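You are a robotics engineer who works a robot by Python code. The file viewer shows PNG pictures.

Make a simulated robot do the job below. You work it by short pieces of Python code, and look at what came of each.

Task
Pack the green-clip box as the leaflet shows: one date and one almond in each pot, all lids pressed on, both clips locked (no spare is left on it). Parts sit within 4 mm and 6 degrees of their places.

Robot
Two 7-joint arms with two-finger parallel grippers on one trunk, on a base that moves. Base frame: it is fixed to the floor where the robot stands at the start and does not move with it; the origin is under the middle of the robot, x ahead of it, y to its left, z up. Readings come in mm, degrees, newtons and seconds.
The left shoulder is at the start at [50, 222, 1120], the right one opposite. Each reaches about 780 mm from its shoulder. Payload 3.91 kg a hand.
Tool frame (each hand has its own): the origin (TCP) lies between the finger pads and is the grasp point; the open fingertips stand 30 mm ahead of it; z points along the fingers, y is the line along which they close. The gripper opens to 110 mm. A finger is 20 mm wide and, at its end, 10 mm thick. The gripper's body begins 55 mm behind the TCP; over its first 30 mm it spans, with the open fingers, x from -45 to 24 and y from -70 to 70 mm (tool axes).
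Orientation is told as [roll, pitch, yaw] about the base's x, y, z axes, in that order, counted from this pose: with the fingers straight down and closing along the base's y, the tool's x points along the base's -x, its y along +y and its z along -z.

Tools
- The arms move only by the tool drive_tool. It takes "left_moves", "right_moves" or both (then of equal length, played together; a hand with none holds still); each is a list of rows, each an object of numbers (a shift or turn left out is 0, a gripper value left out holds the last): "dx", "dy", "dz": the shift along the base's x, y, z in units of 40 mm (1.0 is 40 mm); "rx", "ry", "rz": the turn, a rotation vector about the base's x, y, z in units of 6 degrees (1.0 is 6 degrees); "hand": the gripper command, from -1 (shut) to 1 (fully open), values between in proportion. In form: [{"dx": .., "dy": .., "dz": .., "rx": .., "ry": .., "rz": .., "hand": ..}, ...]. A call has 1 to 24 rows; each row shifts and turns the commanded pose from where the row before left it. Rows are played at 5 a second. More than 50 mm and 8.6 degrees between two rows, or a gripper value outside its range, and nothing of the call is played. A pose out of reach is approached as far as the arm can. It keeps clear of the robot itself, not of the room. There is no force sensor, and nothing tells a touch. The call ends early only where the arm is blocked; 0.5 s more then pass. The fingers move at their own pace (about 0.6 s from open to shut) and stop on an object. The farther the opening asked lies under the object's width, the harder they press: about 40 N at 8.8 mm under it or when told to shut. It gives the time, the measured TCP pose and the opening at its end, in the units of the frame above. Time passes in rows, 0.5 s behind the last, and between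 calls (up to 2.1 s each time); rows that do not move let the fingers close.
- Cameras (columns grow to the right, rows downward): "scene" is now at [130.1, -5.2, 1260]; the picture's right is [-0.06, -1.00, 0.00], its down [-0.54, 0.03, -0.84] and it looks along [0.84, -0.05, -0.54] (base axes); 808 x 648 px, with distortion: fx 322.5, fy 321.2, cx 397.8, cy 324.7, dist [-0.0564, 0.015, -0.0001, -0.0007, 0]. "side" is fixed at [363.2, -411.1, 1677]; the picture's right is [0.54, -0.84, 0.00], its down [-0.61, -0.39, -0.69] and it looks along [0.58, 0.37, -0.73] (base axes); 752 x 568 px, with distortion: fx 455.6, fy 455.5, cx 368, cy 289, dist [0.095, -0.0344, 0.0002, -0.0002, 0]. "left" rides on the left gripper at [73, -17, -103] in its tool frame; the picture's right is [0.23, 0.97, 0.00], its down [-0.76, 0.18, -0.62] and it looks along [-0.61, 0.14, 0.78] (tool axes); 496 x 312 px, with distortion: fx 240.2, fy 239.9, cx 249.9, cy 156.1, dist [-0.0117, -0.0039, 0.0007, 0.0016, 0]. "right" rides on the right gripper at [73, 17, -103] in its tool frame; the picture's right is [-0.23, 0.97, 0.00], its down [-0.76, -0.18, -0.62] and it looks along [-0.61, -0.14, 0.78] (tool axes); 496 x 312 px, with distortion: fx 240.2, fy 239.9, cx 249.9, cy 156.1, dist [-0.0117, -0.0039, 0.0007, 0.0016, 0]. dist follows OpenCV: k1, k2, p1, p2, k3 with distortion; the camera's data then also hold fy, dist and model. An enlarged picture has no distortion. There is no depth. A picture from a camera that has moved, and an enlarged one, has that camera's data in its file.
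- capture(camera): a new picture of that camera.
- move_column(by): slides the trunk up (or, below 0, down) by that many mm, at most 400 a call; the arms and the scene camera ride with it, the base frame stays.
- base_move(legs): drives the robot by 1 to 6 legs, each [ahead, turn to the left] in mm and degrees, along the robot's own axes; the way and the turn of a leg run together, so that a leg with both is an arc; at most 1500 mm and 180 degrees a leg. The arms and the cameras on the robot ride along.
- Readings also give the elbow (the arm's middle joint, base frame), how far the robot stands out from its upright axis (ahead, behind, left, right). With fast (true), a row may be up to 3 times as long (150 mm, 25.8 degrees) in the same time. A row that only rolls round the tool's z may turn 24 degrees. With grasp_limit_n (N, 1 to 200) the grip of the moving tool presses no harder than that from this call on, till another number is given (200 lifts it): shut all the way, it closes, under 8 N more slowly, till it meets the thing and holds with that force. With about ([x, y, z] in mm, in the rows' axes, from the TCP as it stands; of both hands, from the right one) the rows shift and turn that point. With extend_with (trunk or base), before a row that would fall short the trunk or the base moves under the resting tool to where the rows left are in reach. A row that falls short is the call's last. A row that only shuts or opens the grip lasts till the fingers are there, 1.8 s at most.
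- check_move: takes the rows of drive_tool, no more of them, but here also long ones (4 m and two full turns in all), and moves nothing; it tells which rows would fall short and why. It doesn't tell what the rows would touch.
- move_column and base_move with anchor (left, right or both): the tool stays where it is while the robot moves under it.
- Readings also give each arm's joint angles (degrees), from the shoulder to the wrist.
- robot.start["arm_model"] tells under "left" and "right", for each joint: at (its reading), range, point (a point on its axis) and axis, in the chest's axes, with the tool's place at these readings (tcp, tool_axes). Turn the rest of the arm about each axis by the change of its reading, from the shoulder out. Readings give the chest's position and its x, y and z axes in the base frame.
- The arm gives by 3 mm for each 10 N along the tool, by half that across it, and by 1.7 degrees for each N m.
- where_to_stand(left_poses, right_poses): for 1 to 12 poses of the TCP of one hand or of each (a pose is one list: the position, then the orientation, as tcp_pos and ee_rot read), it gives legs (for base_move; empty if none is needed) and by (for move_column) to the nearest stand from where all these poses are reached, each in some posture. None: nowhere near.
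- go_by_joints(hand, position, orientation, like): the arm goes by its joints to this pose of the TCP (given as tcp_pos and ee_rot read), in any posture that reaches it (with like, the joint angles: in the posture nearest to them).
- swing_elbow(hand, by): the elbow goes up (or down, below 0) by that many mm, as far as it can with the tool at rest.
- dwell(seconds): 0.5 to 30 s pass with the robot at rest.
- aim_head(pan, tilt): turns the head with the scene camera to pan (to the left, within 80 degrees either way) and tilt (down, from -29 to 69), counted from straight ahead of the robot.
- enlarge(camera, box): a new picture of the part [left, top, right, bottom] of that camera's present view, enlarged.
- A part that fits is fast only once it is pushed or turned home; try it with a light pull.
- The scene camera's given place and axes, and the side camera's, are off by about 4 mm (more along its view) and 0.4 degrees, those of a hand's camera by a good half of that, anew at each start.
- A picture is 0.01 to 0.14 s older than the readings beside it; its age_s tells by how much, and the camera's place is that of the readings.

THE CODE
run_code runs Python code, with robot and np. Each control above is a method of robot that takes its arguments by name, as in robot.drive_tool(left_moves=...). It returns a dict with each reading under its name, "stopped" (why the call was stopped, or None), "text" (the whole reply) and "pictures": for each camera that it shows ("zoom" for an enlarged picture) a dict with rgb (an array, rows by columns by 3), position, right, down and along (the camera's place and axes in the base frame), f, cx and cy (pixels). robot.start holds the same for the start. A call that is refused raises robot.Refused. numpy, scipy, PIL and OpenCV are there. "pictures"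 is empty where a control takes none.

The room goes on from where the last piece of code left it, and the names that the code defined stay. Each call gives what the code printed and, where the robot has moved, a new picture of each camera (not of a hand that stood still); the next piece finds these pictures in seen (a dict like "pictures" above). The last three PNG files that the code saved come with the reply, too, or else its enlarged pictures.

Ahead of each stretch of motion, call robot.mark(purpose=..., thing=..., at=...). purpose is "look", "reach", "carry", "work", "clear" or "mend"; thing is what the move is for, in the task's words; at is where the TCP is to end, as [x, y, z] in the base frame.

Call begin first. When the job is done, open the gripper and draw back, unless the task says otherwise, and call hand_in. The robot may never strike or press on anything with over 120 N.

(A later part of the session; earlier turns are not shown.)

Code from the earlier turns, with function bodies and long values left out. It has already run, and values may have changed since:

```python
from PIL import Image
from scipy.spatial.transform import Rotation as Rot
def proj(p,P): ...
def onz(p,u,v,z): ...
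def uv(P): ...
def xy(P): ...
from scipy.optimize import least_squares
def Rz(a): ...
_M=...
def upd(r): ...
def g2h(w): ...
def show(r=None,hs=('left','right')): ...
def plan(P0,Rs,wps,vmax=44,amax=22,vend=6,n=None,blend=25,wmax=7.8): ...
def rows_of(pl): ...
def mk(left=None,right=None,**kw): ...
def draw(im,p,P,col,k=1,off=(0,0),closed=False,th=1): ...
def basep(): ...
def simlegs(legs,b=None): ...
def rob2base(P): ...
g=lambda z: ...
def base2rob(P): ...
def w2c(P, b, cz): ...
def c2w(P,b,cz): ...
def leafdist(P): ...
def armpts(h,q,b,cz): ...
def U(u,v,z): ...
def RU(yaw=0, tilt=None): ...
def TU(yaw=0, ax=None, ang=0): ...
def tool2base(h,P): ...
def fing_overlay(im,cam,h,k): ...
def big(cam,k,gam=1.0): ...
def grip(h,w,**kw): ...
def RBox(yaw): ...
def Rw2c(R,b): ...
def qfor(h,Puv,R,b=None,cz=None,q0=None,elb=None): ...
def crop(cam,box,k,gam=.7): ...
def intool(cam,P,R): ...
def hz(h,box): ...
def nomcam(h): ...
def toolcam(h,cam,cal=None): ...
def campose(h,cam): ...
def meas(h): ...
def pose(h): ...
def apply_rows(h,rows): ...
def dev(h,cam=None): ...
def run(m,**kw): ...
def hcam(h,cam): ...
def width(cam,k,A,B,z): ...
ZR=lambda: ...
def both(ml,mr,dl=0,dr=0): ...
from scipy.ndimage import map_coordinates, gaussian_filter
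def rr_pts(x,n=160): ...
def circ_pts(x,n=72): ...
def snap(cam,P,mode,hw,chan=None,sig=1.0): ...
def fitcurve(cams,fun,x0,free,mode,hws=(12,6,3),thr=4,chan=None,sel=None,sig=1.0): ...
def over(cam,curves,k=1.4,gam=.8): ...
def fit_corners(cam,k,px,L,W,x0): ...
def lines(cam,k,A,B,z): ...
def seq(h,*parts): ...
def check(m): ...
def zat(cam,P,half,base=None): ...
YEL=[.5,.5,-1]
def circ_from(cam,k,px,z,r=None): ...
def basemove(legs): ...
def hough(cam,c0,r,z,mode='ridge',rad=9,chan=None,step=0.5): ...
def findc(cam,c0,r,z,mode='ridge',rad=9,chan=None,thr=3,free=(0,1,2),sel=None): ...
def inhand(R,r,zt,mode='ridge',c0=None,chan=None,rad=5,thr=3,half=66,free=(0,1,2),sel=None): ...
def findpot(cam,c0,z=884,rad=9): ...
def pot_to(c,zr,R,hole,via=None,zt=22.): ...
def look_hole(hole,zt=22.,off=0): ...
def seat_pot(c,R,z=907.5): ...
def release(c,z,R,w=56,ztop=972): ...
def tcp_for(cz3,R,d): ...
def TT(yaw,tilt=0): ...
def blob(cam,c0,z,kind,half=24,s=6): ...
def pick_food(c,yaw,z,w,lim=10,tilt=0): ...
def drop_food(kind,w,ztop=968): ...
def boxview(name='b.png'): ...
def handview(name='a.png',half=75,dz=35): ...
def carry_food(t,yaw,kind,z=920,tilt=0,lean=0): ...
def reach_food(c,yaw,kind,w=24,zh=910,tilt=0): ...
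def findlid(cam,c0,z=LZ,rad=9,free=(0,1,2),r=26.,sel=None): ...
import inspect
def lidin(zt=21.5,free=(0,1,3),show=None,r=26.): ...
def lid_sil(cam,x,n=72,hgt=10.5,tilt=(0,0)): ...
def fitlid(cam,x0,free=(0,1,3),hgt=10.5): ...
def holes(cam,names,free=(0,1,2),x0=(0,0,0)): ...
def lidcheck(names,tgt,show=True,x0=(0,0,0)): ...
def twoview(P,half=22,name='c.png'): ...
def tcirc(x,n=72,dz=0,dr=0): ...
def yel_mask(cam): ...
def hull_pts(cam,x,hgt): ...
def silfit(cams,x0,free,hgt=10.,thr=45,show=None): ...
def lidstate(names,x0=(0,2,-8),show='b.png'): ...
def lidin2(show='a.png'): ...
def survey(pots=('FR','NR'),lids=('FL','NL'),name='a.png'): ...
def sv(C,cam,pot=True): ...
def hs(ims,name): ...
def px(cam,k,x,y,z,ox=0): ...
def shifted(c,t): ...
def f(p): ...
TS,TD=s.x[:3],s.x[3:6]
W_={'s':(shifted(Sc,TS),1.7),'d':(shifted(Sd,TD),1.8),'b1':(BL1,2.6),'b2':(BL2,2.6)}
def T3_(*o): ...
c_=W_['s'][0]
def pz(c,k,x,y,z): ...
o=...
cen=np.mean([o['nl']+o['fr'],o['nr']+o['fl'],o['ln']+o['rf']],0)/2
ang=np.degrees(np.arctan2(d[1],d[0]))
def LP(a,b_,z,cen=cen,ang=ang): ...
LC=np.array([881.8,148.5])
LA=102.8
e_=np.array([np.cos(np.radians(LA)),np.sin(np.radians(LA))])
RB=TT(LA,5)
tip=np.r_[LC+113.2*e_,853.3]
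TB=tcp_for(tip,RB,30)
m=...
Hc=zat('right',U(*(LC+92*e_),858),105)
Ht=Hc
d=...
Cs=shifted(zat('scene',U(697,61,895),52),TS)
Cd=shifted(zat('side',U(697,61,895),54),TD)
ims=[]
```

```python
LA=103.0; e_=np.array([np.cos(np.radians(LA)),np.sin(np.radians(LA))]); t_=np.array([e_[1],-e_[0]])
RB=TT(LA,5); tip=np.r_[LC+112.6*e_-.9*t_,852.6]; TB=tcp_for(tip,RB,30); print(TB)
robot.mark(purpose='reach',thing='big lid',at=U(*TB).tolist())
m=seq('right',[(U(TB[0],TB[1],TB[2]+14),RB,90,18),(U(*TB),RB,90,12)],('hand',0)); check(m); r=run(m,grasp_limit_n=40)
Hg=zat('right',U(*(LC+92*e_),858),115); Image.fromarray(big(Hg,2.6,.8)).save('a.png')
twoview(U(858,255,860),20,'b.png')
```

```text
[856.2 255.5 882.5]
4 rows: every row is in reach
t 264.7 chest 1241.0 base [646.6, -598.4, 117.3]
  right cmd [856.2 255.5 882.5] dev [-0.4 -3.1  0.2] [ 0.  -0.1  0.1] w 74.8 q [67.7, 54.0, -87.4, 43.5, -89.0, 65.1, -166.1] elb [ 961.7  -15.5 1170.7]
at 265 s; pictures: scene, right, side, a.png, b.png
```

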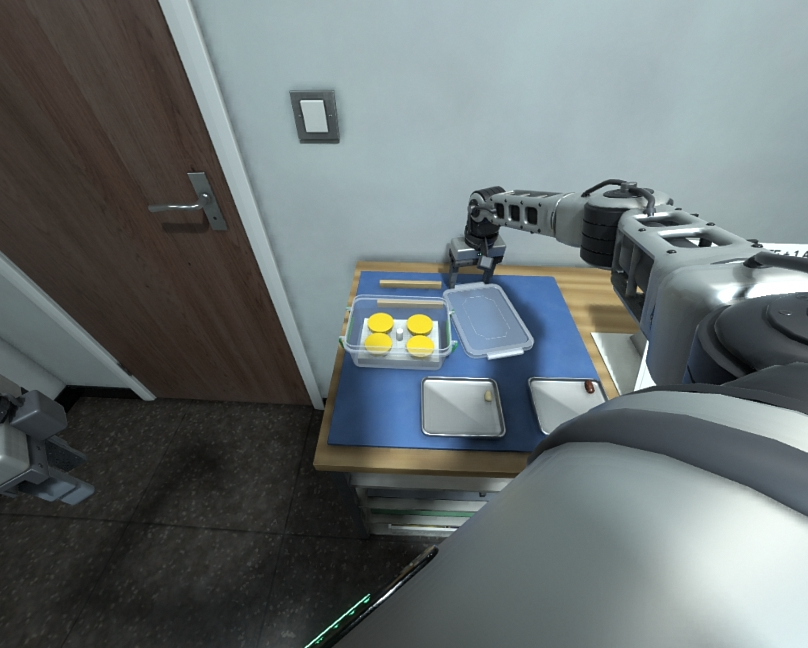

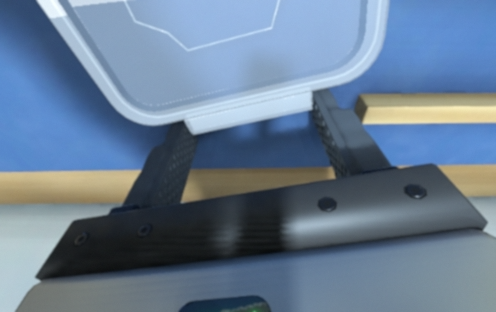

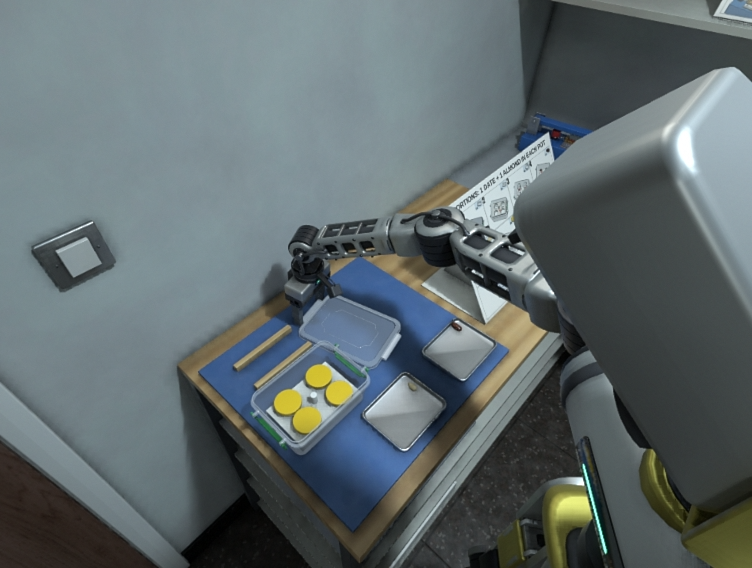

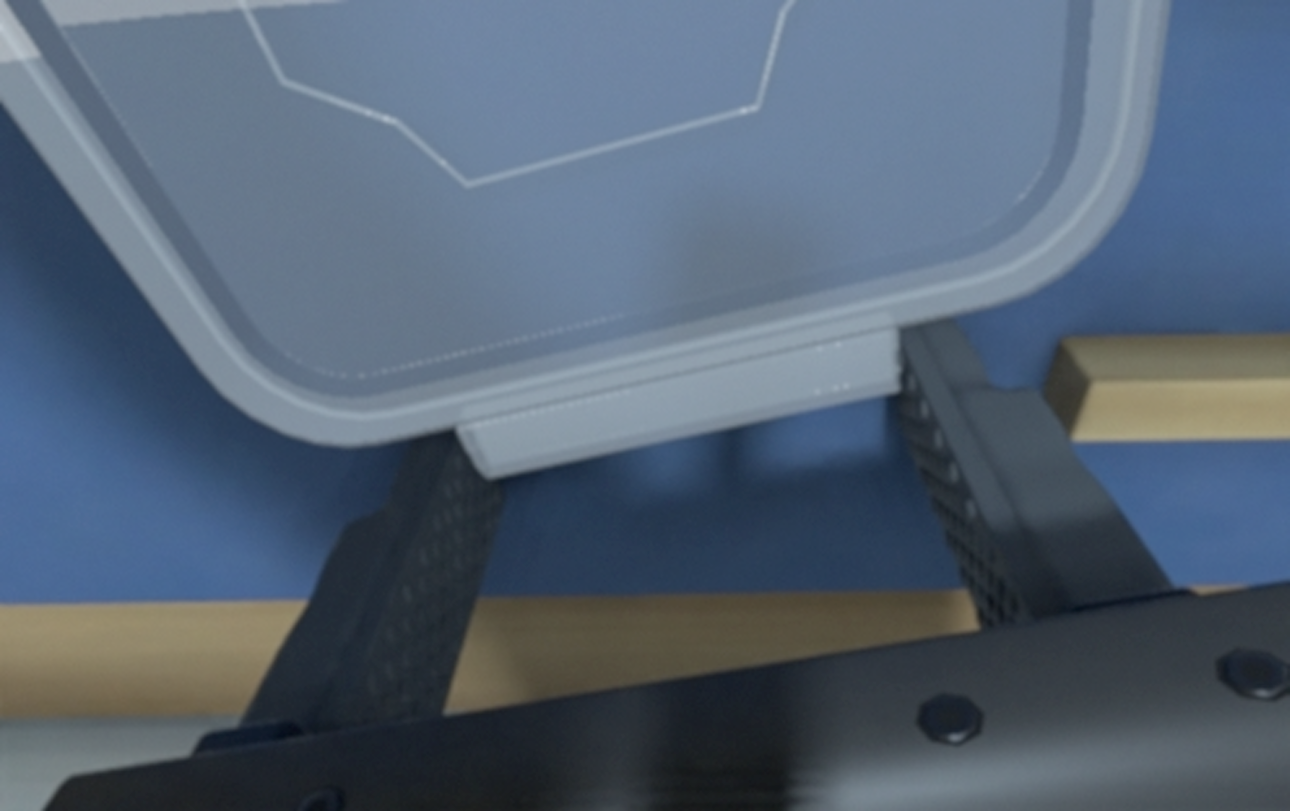

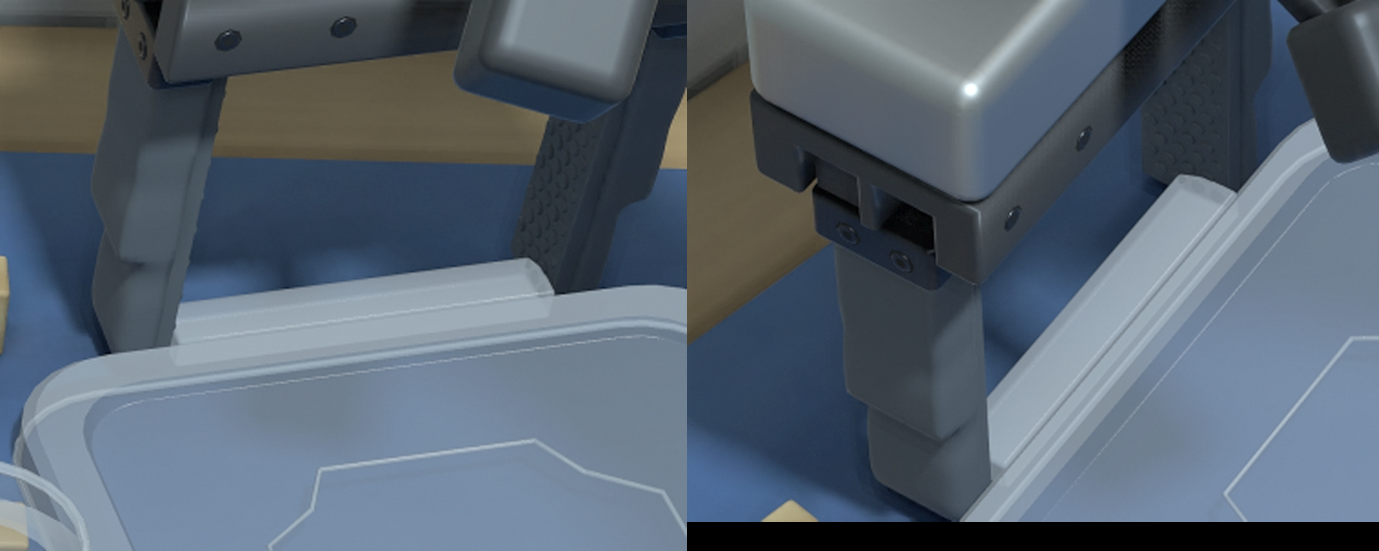

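```python
BOXC=np.array([694.2,60.3]); 
robot.mark(purpose='carry',thing='big lid',at=U(804,60,955).tolist())
BOX0=[int(v_) for v_ in(70,0,435,230)]
Hg=hz('right',BOX0)
r=run(seq('right',[(U(TB[0],TB[1],900),RB,None,12),(U(TB[0],TB[1],935),RB,None,22)]))
Hg2=hz('right',BOX0)
Image.fromarray(np.hstack([big(Hg,1.8,.8),big(Hg2,1.8,.8)])).save('a.png')
Sc2=zat('scene',U(885,150,895),62); Image.fromarray(big(Sc2,1.4,.8)).save('b.png')
```

```text
t 266.0 chest 1242.7 base [646.6, -598.4, 117.3]
  right cmd [856.2 255.5 935. ] dev [-1.3 -2.5  2.2] [ 0.  -0.2  0.1] w 74.8 q [74.9, 58.7, -89.8, 51.1, -89.7, 70.4, -162.6] elb [ 979.6  -15.9 1197.5]
at 266 s; pictures: scene, right, side, a.png, b.png
```

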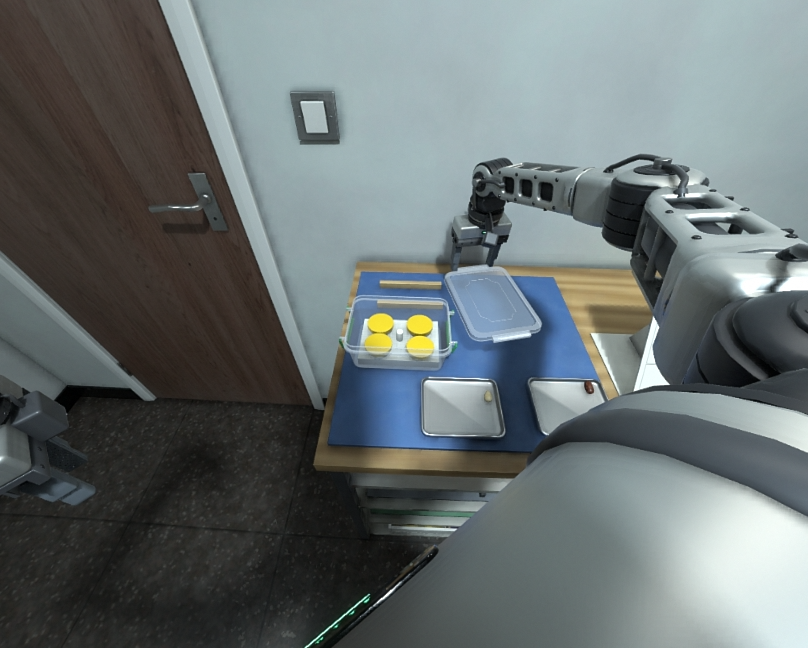

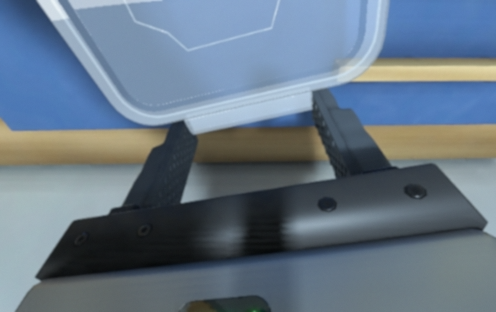

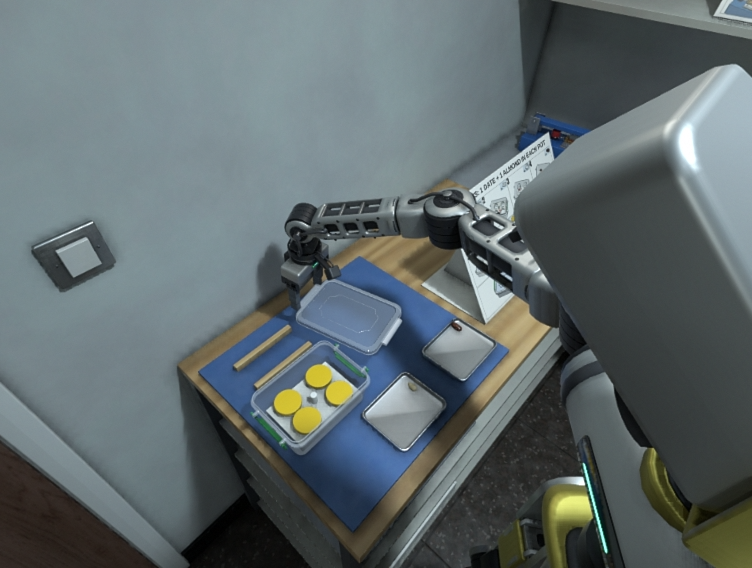

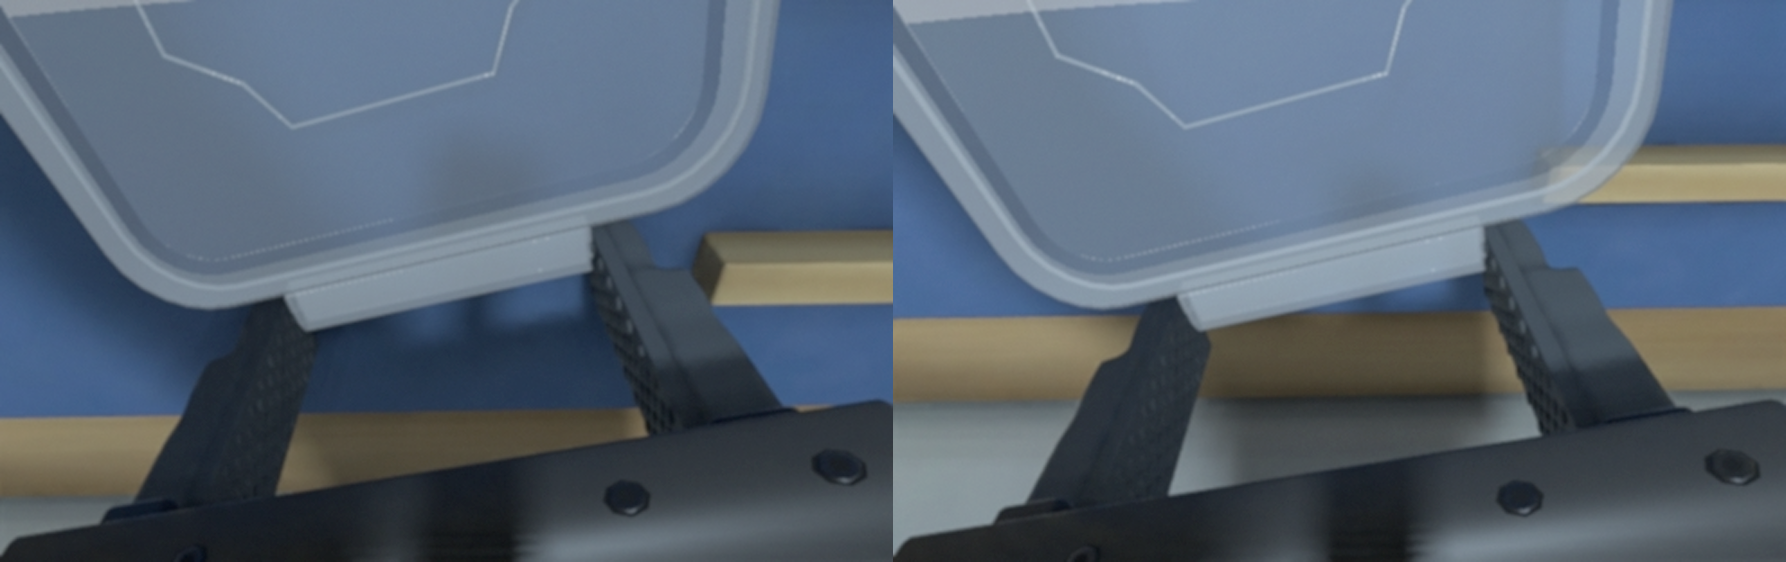

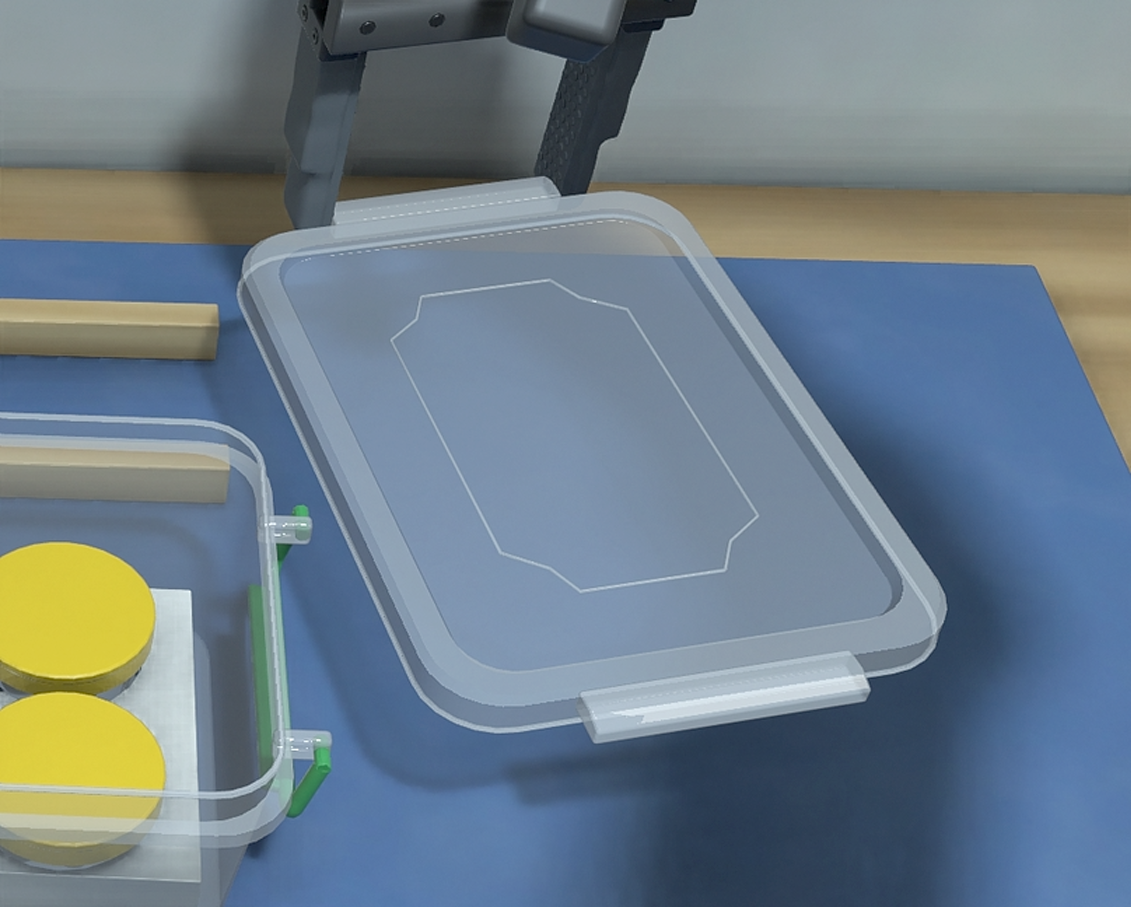

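```python
a=pz(Hg,1.8,293,127,857); b_=pz(Hg,1.8,493,73,857); mid=(a+b_)/2; d=a-b_; angL=np.degrees(np.arctan2(d[1],d[0]))+90; print(a,b_,np.linalg.norm(d),angL)
lc=mid-63.9*e_; offB=np.r_[lc-TB[:2],857-TB[2]]; print('lid centre',lc,offB,[offB[:2]@e_,offB[:2]@t_])
offBT=RB.T@xy(offB); RP=TT(-.3,5); offP=uv(RP@offBT); TP=np.r_[BOXC-offP[:2],968]; print(TP)
m=seq('right',[(U(TB[0],TB[1]-4,982),TT(100,5),None),(U(828,150,990),TT(48,5),None),(U(TP[0]+1,TP[1]+5,986),TT(2,5),None),(U(*TP),RP,None,16),dict(wmax=7)]); check(m)
r=run(m)
Hp=hz('right',[20,0,476,287]); Image.fromarray(big(Hp,2.7,.8)).save('a.png')
Sc2=shifted(zat('scene',U(697,61,925),60),TS); Image.fromarray(big(Sc2,1.7,.8)).save('b.png')
Sd2=shifted(zat('side',U(697,61,925),62),TD); Image.fromarray(big(Sd2,1.8,.8)).save('c.png')
```

```text
[886.3 214.9] [845.8 205.1] 41.73437741218015 103.5800976950892
lid centre [880.4 147.8] [  24.2 -107.7  -25.5] [np.float64(-110.4016099381658), np.float64(-0.6042740974396651)]
[804.6  59.1 968. ]
18 rows: every row is in reach
t 270.0 chest 1242.7 base [646.6, -598.4, 117.3]
  right cmd [804.6  59.1 968. ] dev [ 1.  -3.7 -0.2] [ 0.   0.1 -0.2] w 74.8 q [76.7, 74.2, -91.2, 108.5, -99.5, 82.7, -16.3] elb [1051.6  -44.5 1216.6]
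at 270 s; pictures: scene, right, side, a.png, b.png, c.png
```

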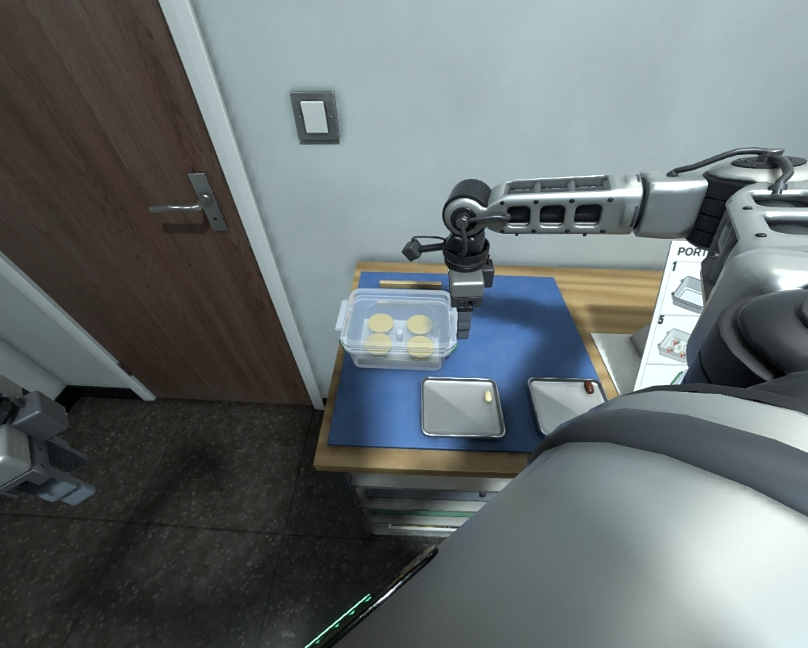

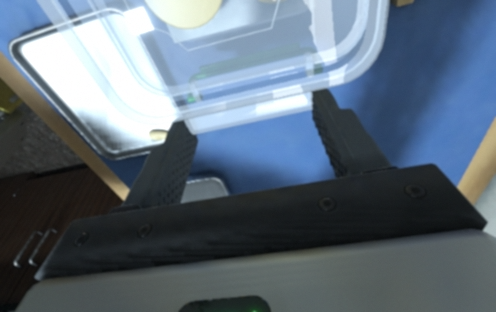

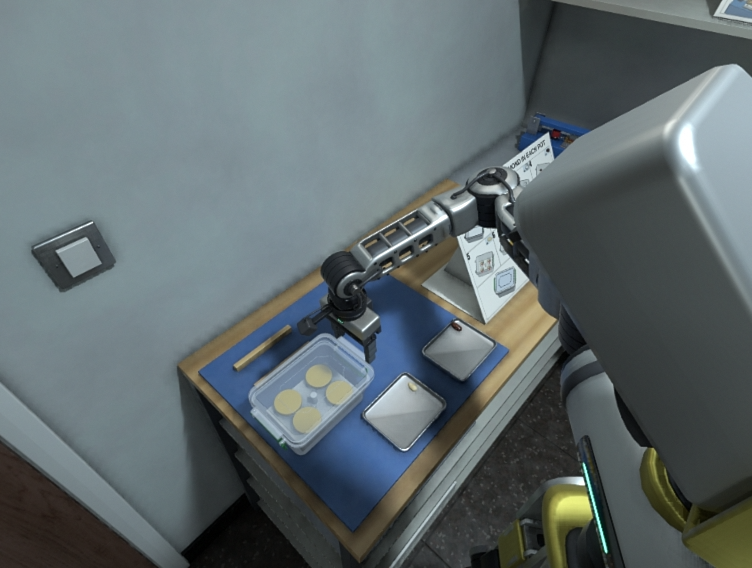

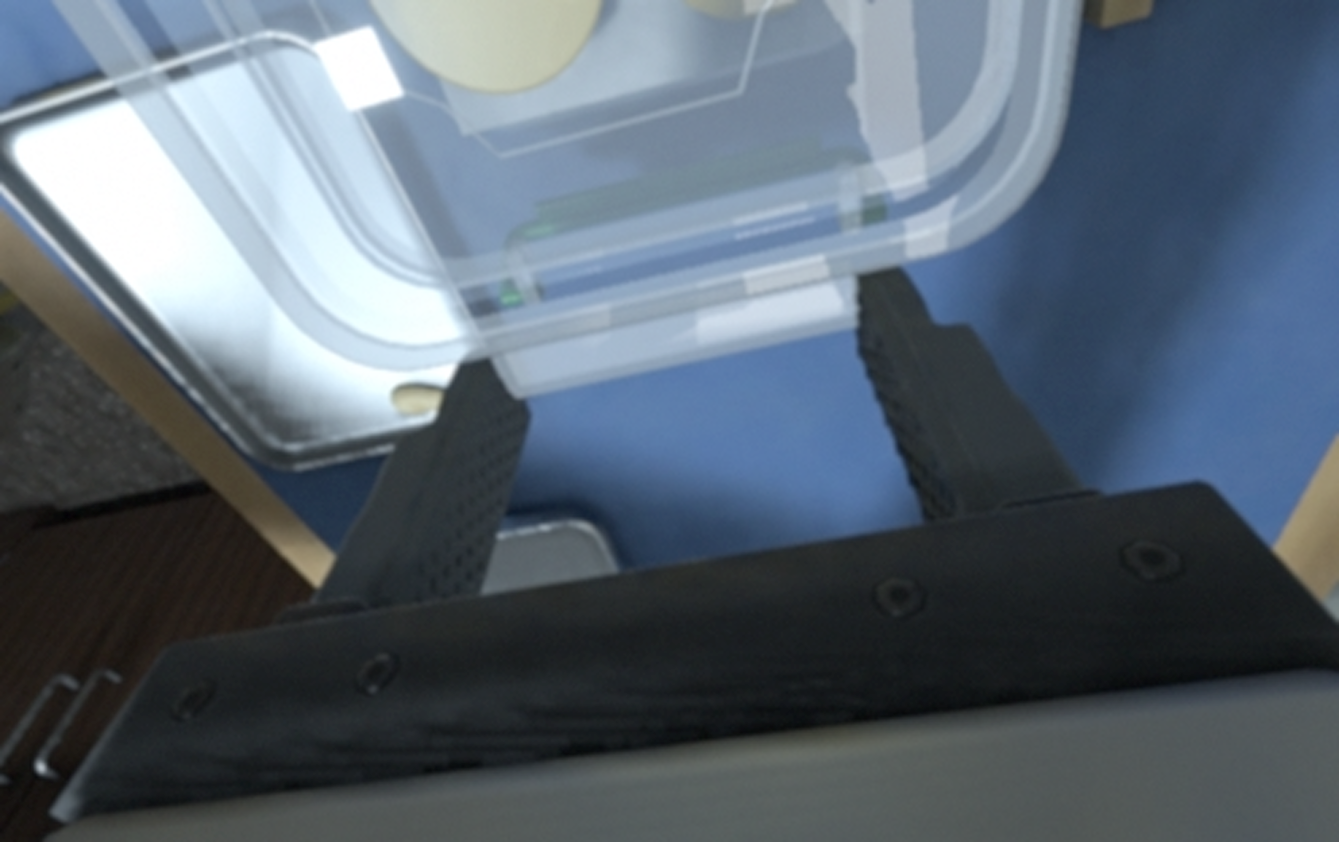

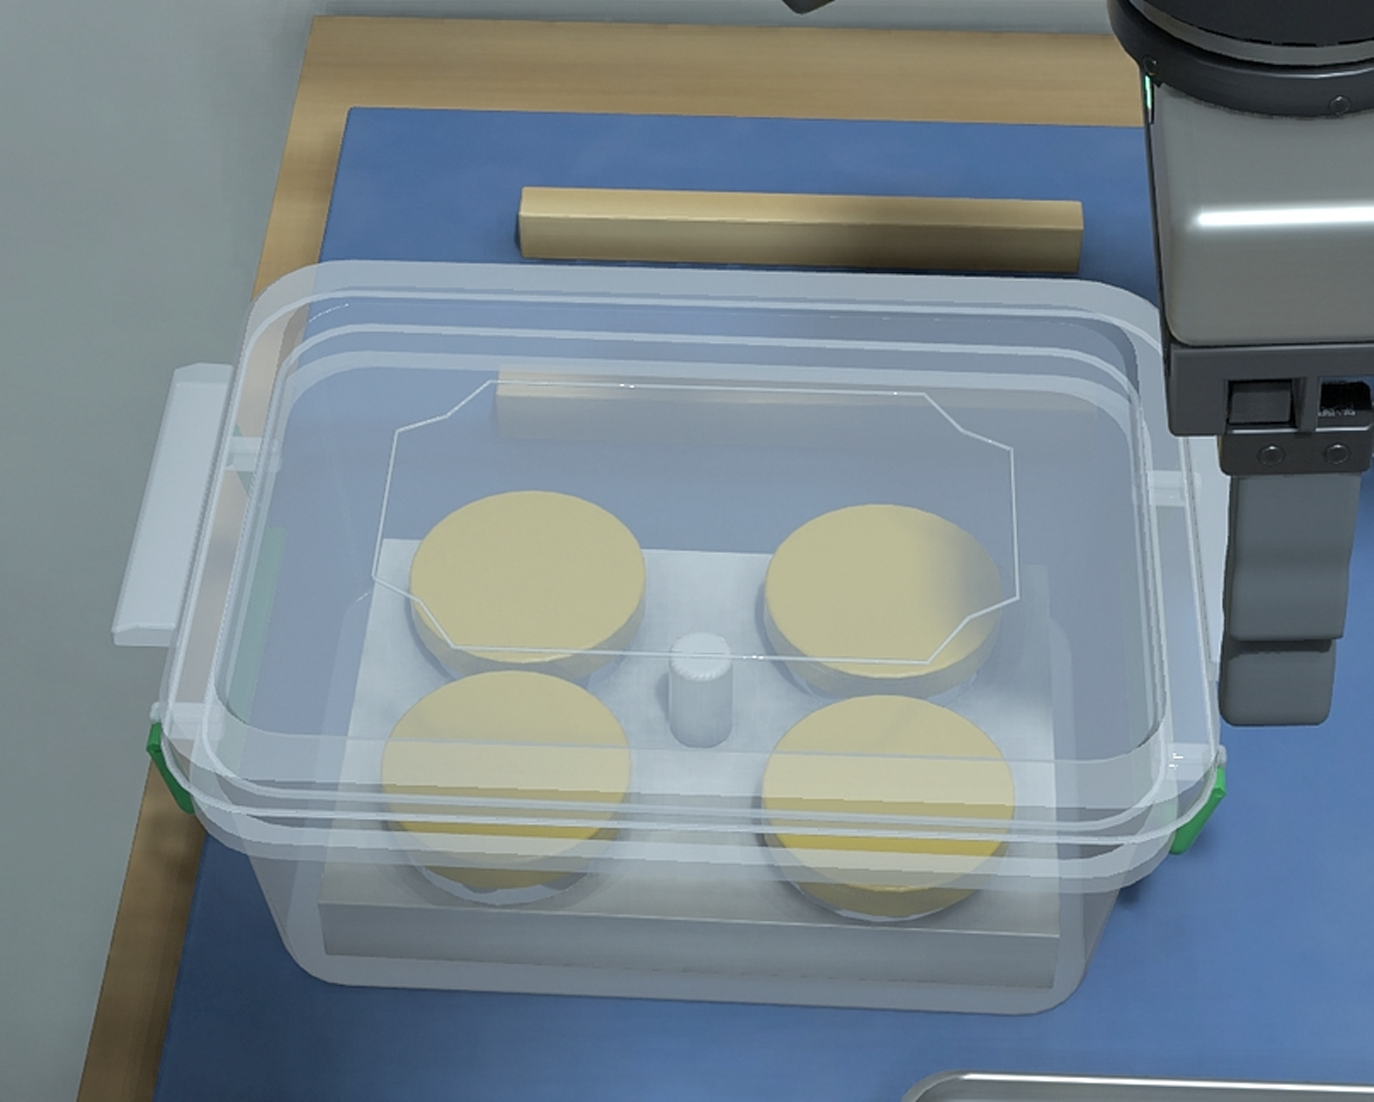

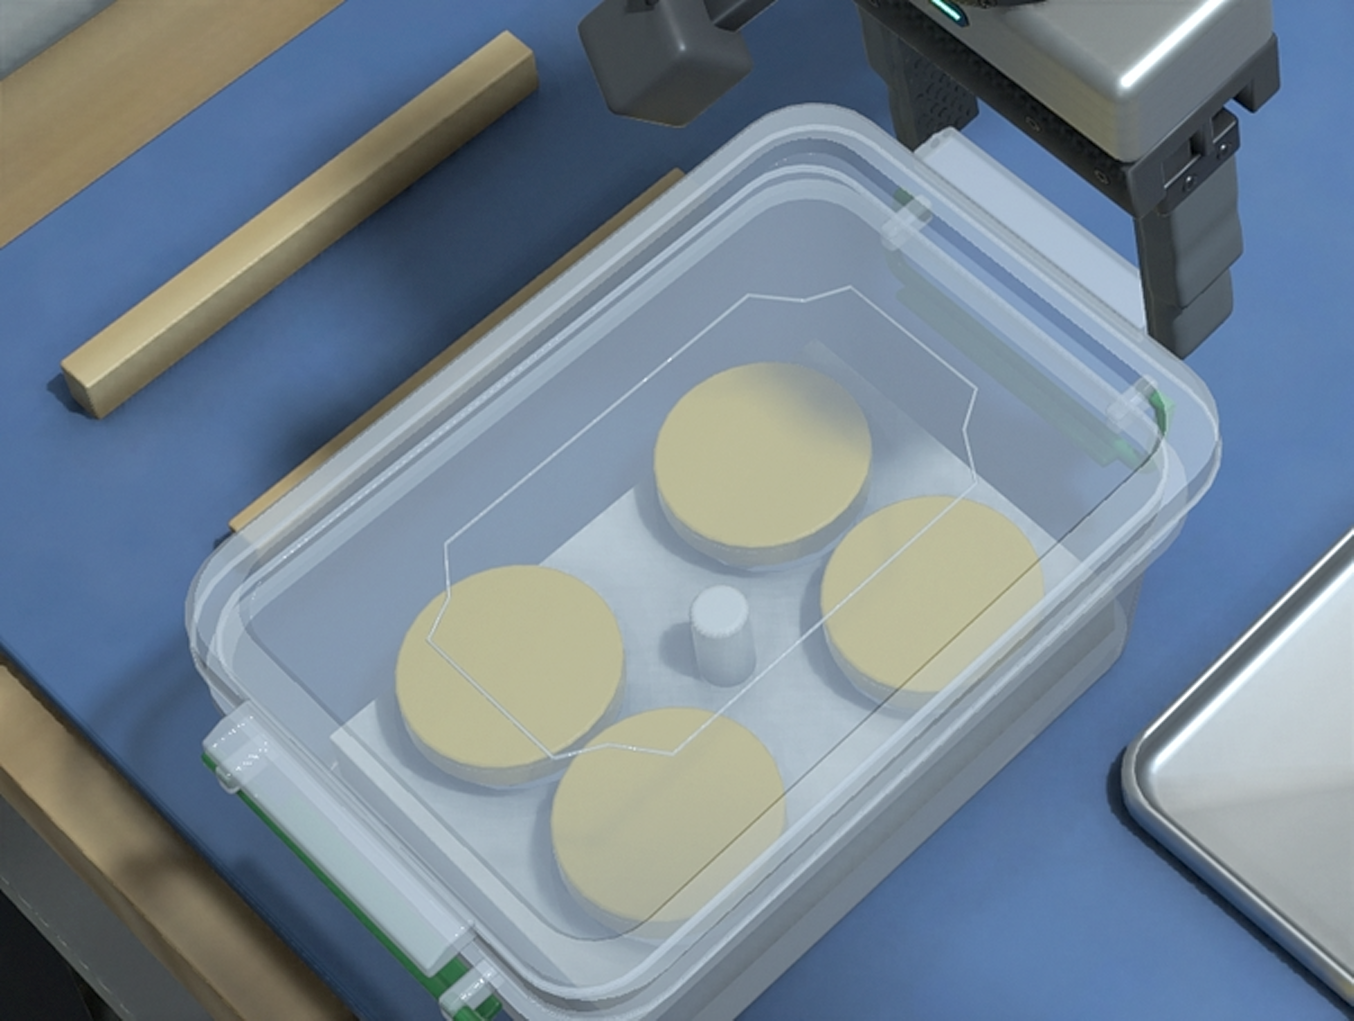

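```python
OCT=np.array([(-46.1,37.9),(46.1,37.9),(63.9,20.9),(63.9,-20.9),(46.1,-37.9),(-46.1,-37.9),(-63.9,-20.9),(-63.9,20.9)])
def octP(x,sc=1): return xy(np.c_[OCT*sc,np.zeros(8)]@Rot.from_rotvec(np.radians(x[3:6])).as_matrix().T+x[:3])
ps=np.array([(490,381),(924,394),(1012,449),(1018,598),(928,662),(453,648),(373,577),(396,431)],float)
pd=np.array([(447,541),(748,295),(851,287),(977,388),(975,481),(675,754),(553,757),(429,638)],float)
def f(x): return np.r_[(proj(Sc2,octP(x,x[6]))-((ps+.5)/1.7-.5)).ravel(),(proj(Sd2,octP(x,x[6]))-((pd+.5)/1.8-.5)).ravel()]
s=least_squares(f,[694,60,942,0,0,0,1]); print('lid',s.x.round(2),np.abs(s.fun).max().round(2))
xr,e=fitcurve([Sc2,Sd2],rr_pts,[694.0,59.5,-.3,186.9,133.4,18,927.5],[0,1,2,6],'ridge',hws=(3,3)); print('rim now',xr.round(2),e)
xr0,e=fitcurve([Cs,Cd],rr_pts,[694.0,59.5,-.3,186.9,133.4,18,927.5],[0,1,2,3,4,6],'ridge',hws=(5,3)); print('rim before',xr0.round(2),e)
for z in(941,942.5,944):
    print(z,[np.mean([pz(C,k,*p,z) for p in pp],0).round(1) for C,k,pp in((Sc2,1.7,ps),(Sd2,1.8,pd))])
for C in(Sc2,Sd2,Cs,Cd): print(fitcurve([C],rr_pts,[694.0,59.5,-.3,186.9,133.4,18,927.5],[0,1,2],'ridge',hws=(3,3)))
# hand camera: the clip's pins against the tab
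for n,p in(('pin near',(503,299)),('pin far',(886,207))): print(n,pz(Hp,2.7,*p,913.2))
for n,p in(('oct',(503,155)),('oct',(741,92))): print(n,pz(Hp,2.7,*p,942.5))
```

```text
lid [695.4  56.2 943.2   0.3  -0.1   0.1   1. ] 2.28
rim now [694.1  60.2  -0.4 186.9 133.4  18.  926.6] (166, 204, 0.48)
rim before [694.1  60.3  -0.4 187.2 133.5  18.  926.5] (200, 208, 0.23)
941 [array([695.2,  58.1]), array([696.4,  57.6])]
942.5 [array([695.3,  56.6]), array([695.9,  56.8])]
944 [array([695.4,  55.2]), array([695.3,  56. ])]
(array([694.3,  59.1,  -0.3, 186.9, 133.4,  18. , 927.5]), (90, 101, 0.28))
(array([693.7,  59.9,  -0.5, 186.9, 133.4,  18. , 927.5]), (101, 103, 0.28))
(array([694.2,  59.3,  -0.2, 186.9, 133.4,  18. , 927.5]), (103, 104, 0.24))
(array([693.8,  59.8,  -0.5, 186.9, 133.4,  18. , 927.5]), (102, 104, 0.23))
pin near [798.7  16.3]
pin far [797.9 109.9]
oct [758.1  39.3]
oct [758.1  80.9]
at 270 s; pictures: none, as the robot has not moved
```

```python
RP=TT(-.8,5); TP2=TP[:2]+[-1.4,3.1]
r=run(seq('right',[(U(*TP2,963),RP,None,6),(U(*TP2,953.5),RP,None,4),dict(vend=2)]))
def lidpose(x0,show=True):
    Cs_=shifted(zat('scene',U(697,61,925),60),TS); Cd_=shifted(zat('side',U(697,61,925),62),TD)
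    def curve(x):
        Q=octP(x); idx=[(0,1),(2,3),(4,5),(6,7)]; t=np.linspace(.06,.94,14)[:,None]
        return Q,idx,t
    x=np.array(x0,float)
    for hw in(10,5,3):
        obs=[]
        for C in(Cs_,Cd_):
            Q,idx,t=curve(x); im=gaussian_filter(np.asarray(C['rgb'],float).mean(2),.7)
            for i,j in idx:
                q=proj(C,Q[i]+(Q[j]-Q[i])*t); d=q[-1]-q[0]; d/=np.linalg.norm(d); n=np.array([d[1],-d[0]]); ss=np.arange(-hw-3,hw+3.01,.25)
                X=q[:,None,:]+ss[None,:,None]*n; pr=np.mean([map_coordinates(im,[X[...,1]+k*d[1],X[...,0]+k*d[0]],order=1,mode='nearest') for k in range(-3,4)],0)
                sc=pr-np.maximum(np.roll(pr,10,1),np.roll(pr,-10,1)); sc[:,:12]=-9; sc[:,-12:]=-9; k=sc.argmax(1); g=np.arange(len(q)); ok=sc[g,k]>4
                obs.append((C,i,j,X[g,k],n,ok))
        def f(y):
            Q,idx,t=curve(y); return np.concatenate([((proj(C,Q[i]+(Q[j]-Q[i])*t)-p)@n)[ok] for C,i,j,p,n,ok in obs])
        s=least_squares(f,x,loss='cauchy',f_scale=.7); x=s.x
    print('lid',x.round(2),(int((np.abs(s.fun)<1).sum()),len(s.fun)))
    if show:
        Image.fromarray(over(Cs_,[octP(x)],1.7) if show==2 else big(Cs_,1.7,.8)).save('b.png'); Image.fromarray(big(Cd_,1.8,.8)).save('c.png')
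    return x
x=lidpose([694.1,60.3,928.7,0,0,-.4],2)
```

```text
t 271.1 chest 1242.7 base [646.6, -598.4, 117.3]
  right cmd [803.2  62.2 953.5] dev [ 0.7 -2.9  1.6] [ 0.   0.  -0.1] w 74.8 q [75.3, 73.1, -91.7, 106.7, -100.3, 81.0, -16.3] elb [1046.6  -44.9 1215.4]
lid [694.   60.9 930.   -0.4   0.7   0.1] (87, 105)
at 271 s; pictures: scene, right, side, b.png, c.png
```

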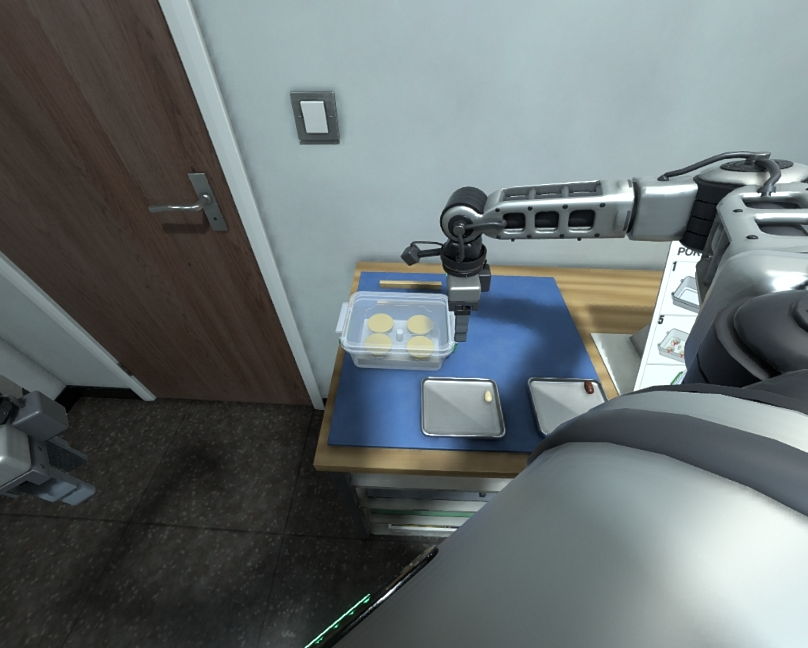

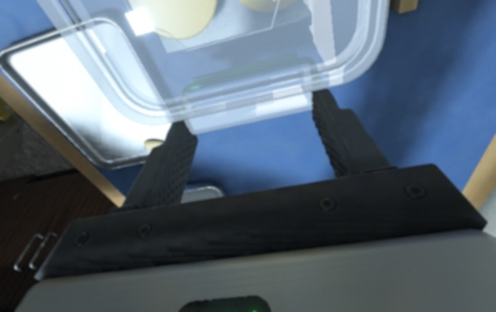

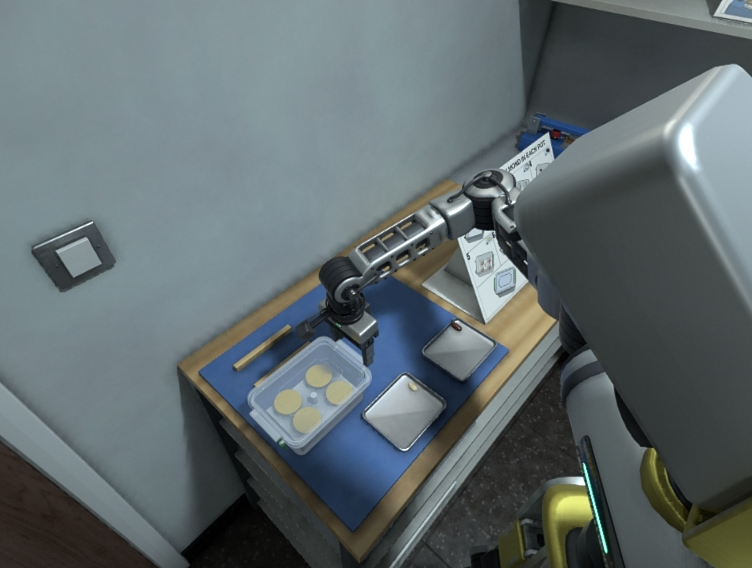

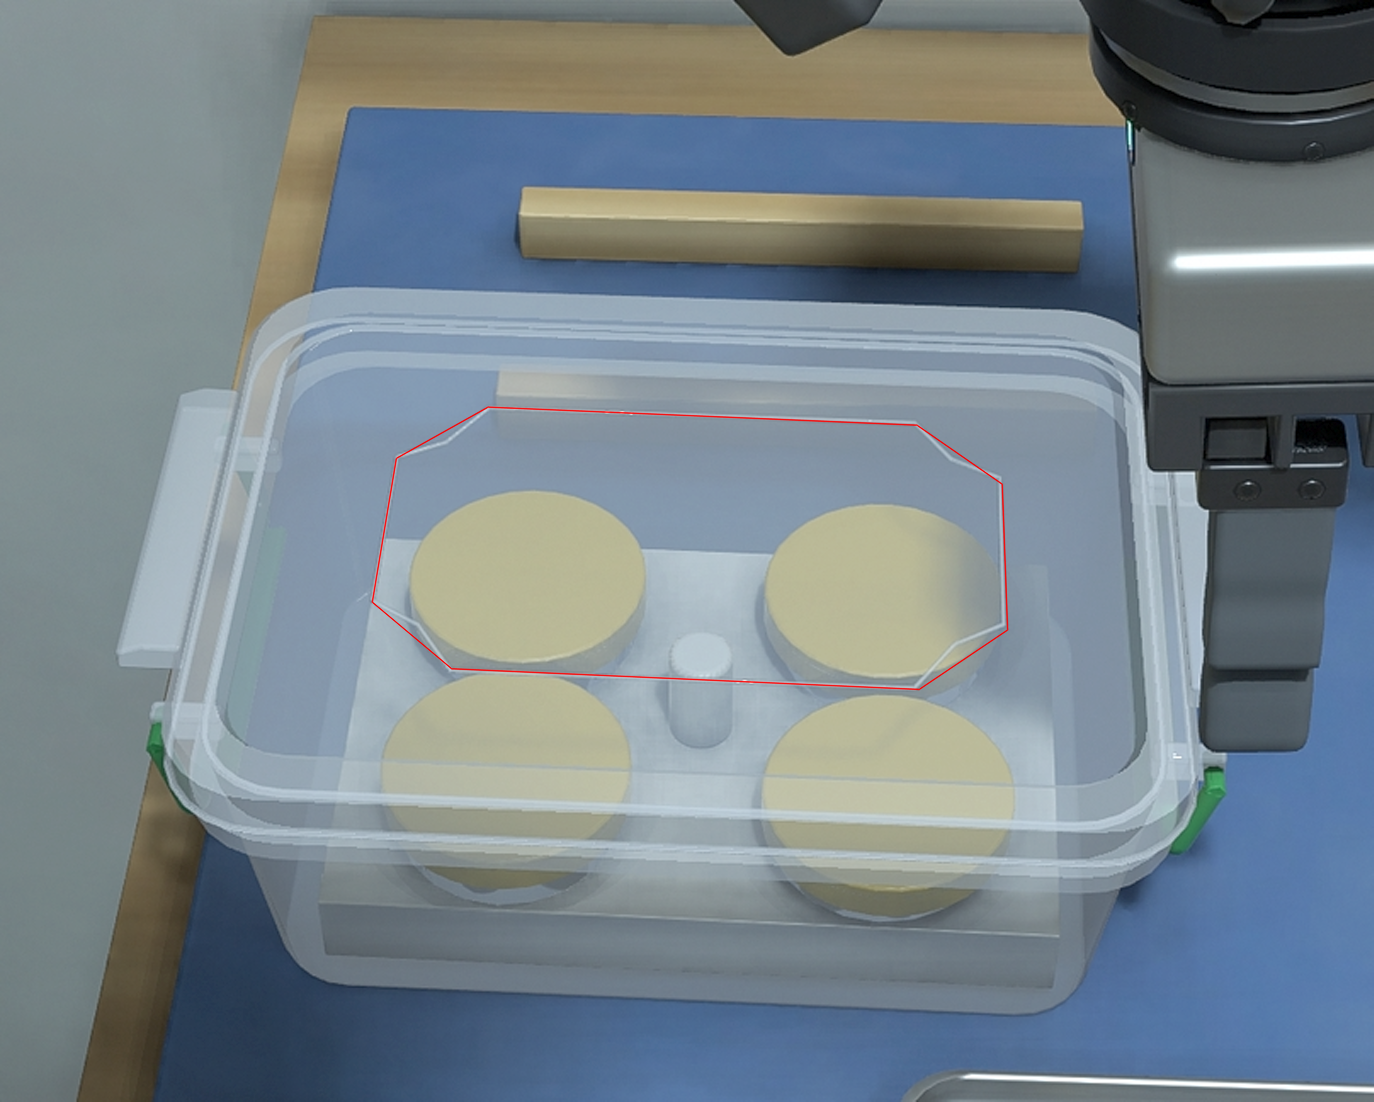

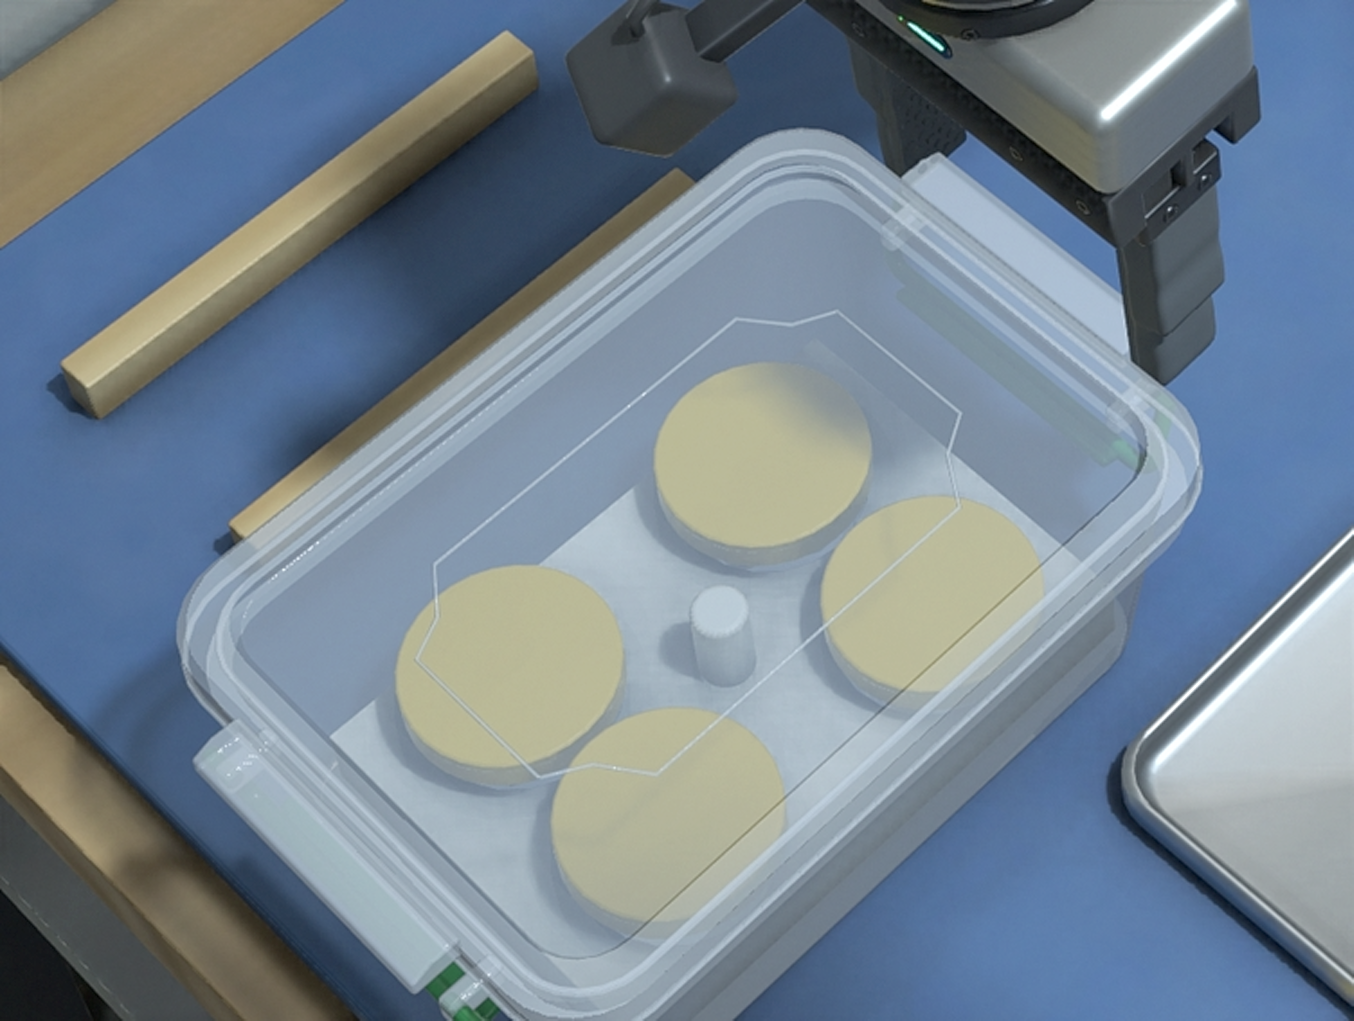

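```python
Sc3=shifted(zat('scene',U(697,61,925),60),TS); Sd3=shifted(zat('side',U(697,61,925),62),TD)
ps=np.array([(488,407),(916,425),(1001,479),(1005,625),(916,686),(451,668),(373,601),(396,458)],float)
pd=np.array([(436,565),(737,319),(838,312),(961,412),(960,507),(659,773),(539,777),(416,658)],float)
def f(x): return np.r_[(proj(Sc3,octP(x,x[6]))-((ps+.5)/1.7-.5)).ravel(),(proj(Sd3,octP(x,x[6]))-((pd+.5)/1.8-.5)).ravel()]
s=least_squares(f,[694,60,930,0,0,0,1]); print('lid',s.x.round(3),np.abs(s.fun).max().round(2))
# better octagon model from both poses
Z=[zat('scene',U(596,40,920),16),zat('scene',U(700,-10,920),16)]; hs([big(z,1.1,.8) for z in Z],'a.png')
Hp3=hz('right',[20,0,476,287]); Image.fromarray(np.hstack([big(Hp,1.8,.8),big(Hp3,1.8,.8)])).save('b.png')
for h in('left','right'): print(h,_M[h]['rng'].tolist())
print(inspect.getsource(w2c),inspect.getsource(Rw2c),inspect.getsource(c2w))
```

```text
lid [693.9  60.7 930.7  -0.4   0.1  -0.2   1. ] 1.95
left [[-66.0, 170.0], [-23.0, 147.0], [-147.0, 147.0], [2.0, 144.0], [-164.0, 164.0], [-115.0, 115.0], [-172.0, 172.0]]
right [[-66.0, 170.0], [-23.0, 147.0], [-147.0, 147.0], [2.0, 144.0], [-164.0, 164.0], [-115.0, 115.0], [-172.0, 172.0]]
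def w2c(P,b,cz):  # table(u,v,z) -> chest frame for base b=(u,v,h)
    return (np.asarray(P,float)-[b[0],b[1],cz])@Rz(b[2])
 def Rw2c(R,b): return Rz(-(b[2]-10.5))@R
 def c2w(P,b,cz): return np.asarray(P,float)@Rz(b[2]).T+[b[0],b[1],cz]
at 271 s; pictures: a.png, b.png
```

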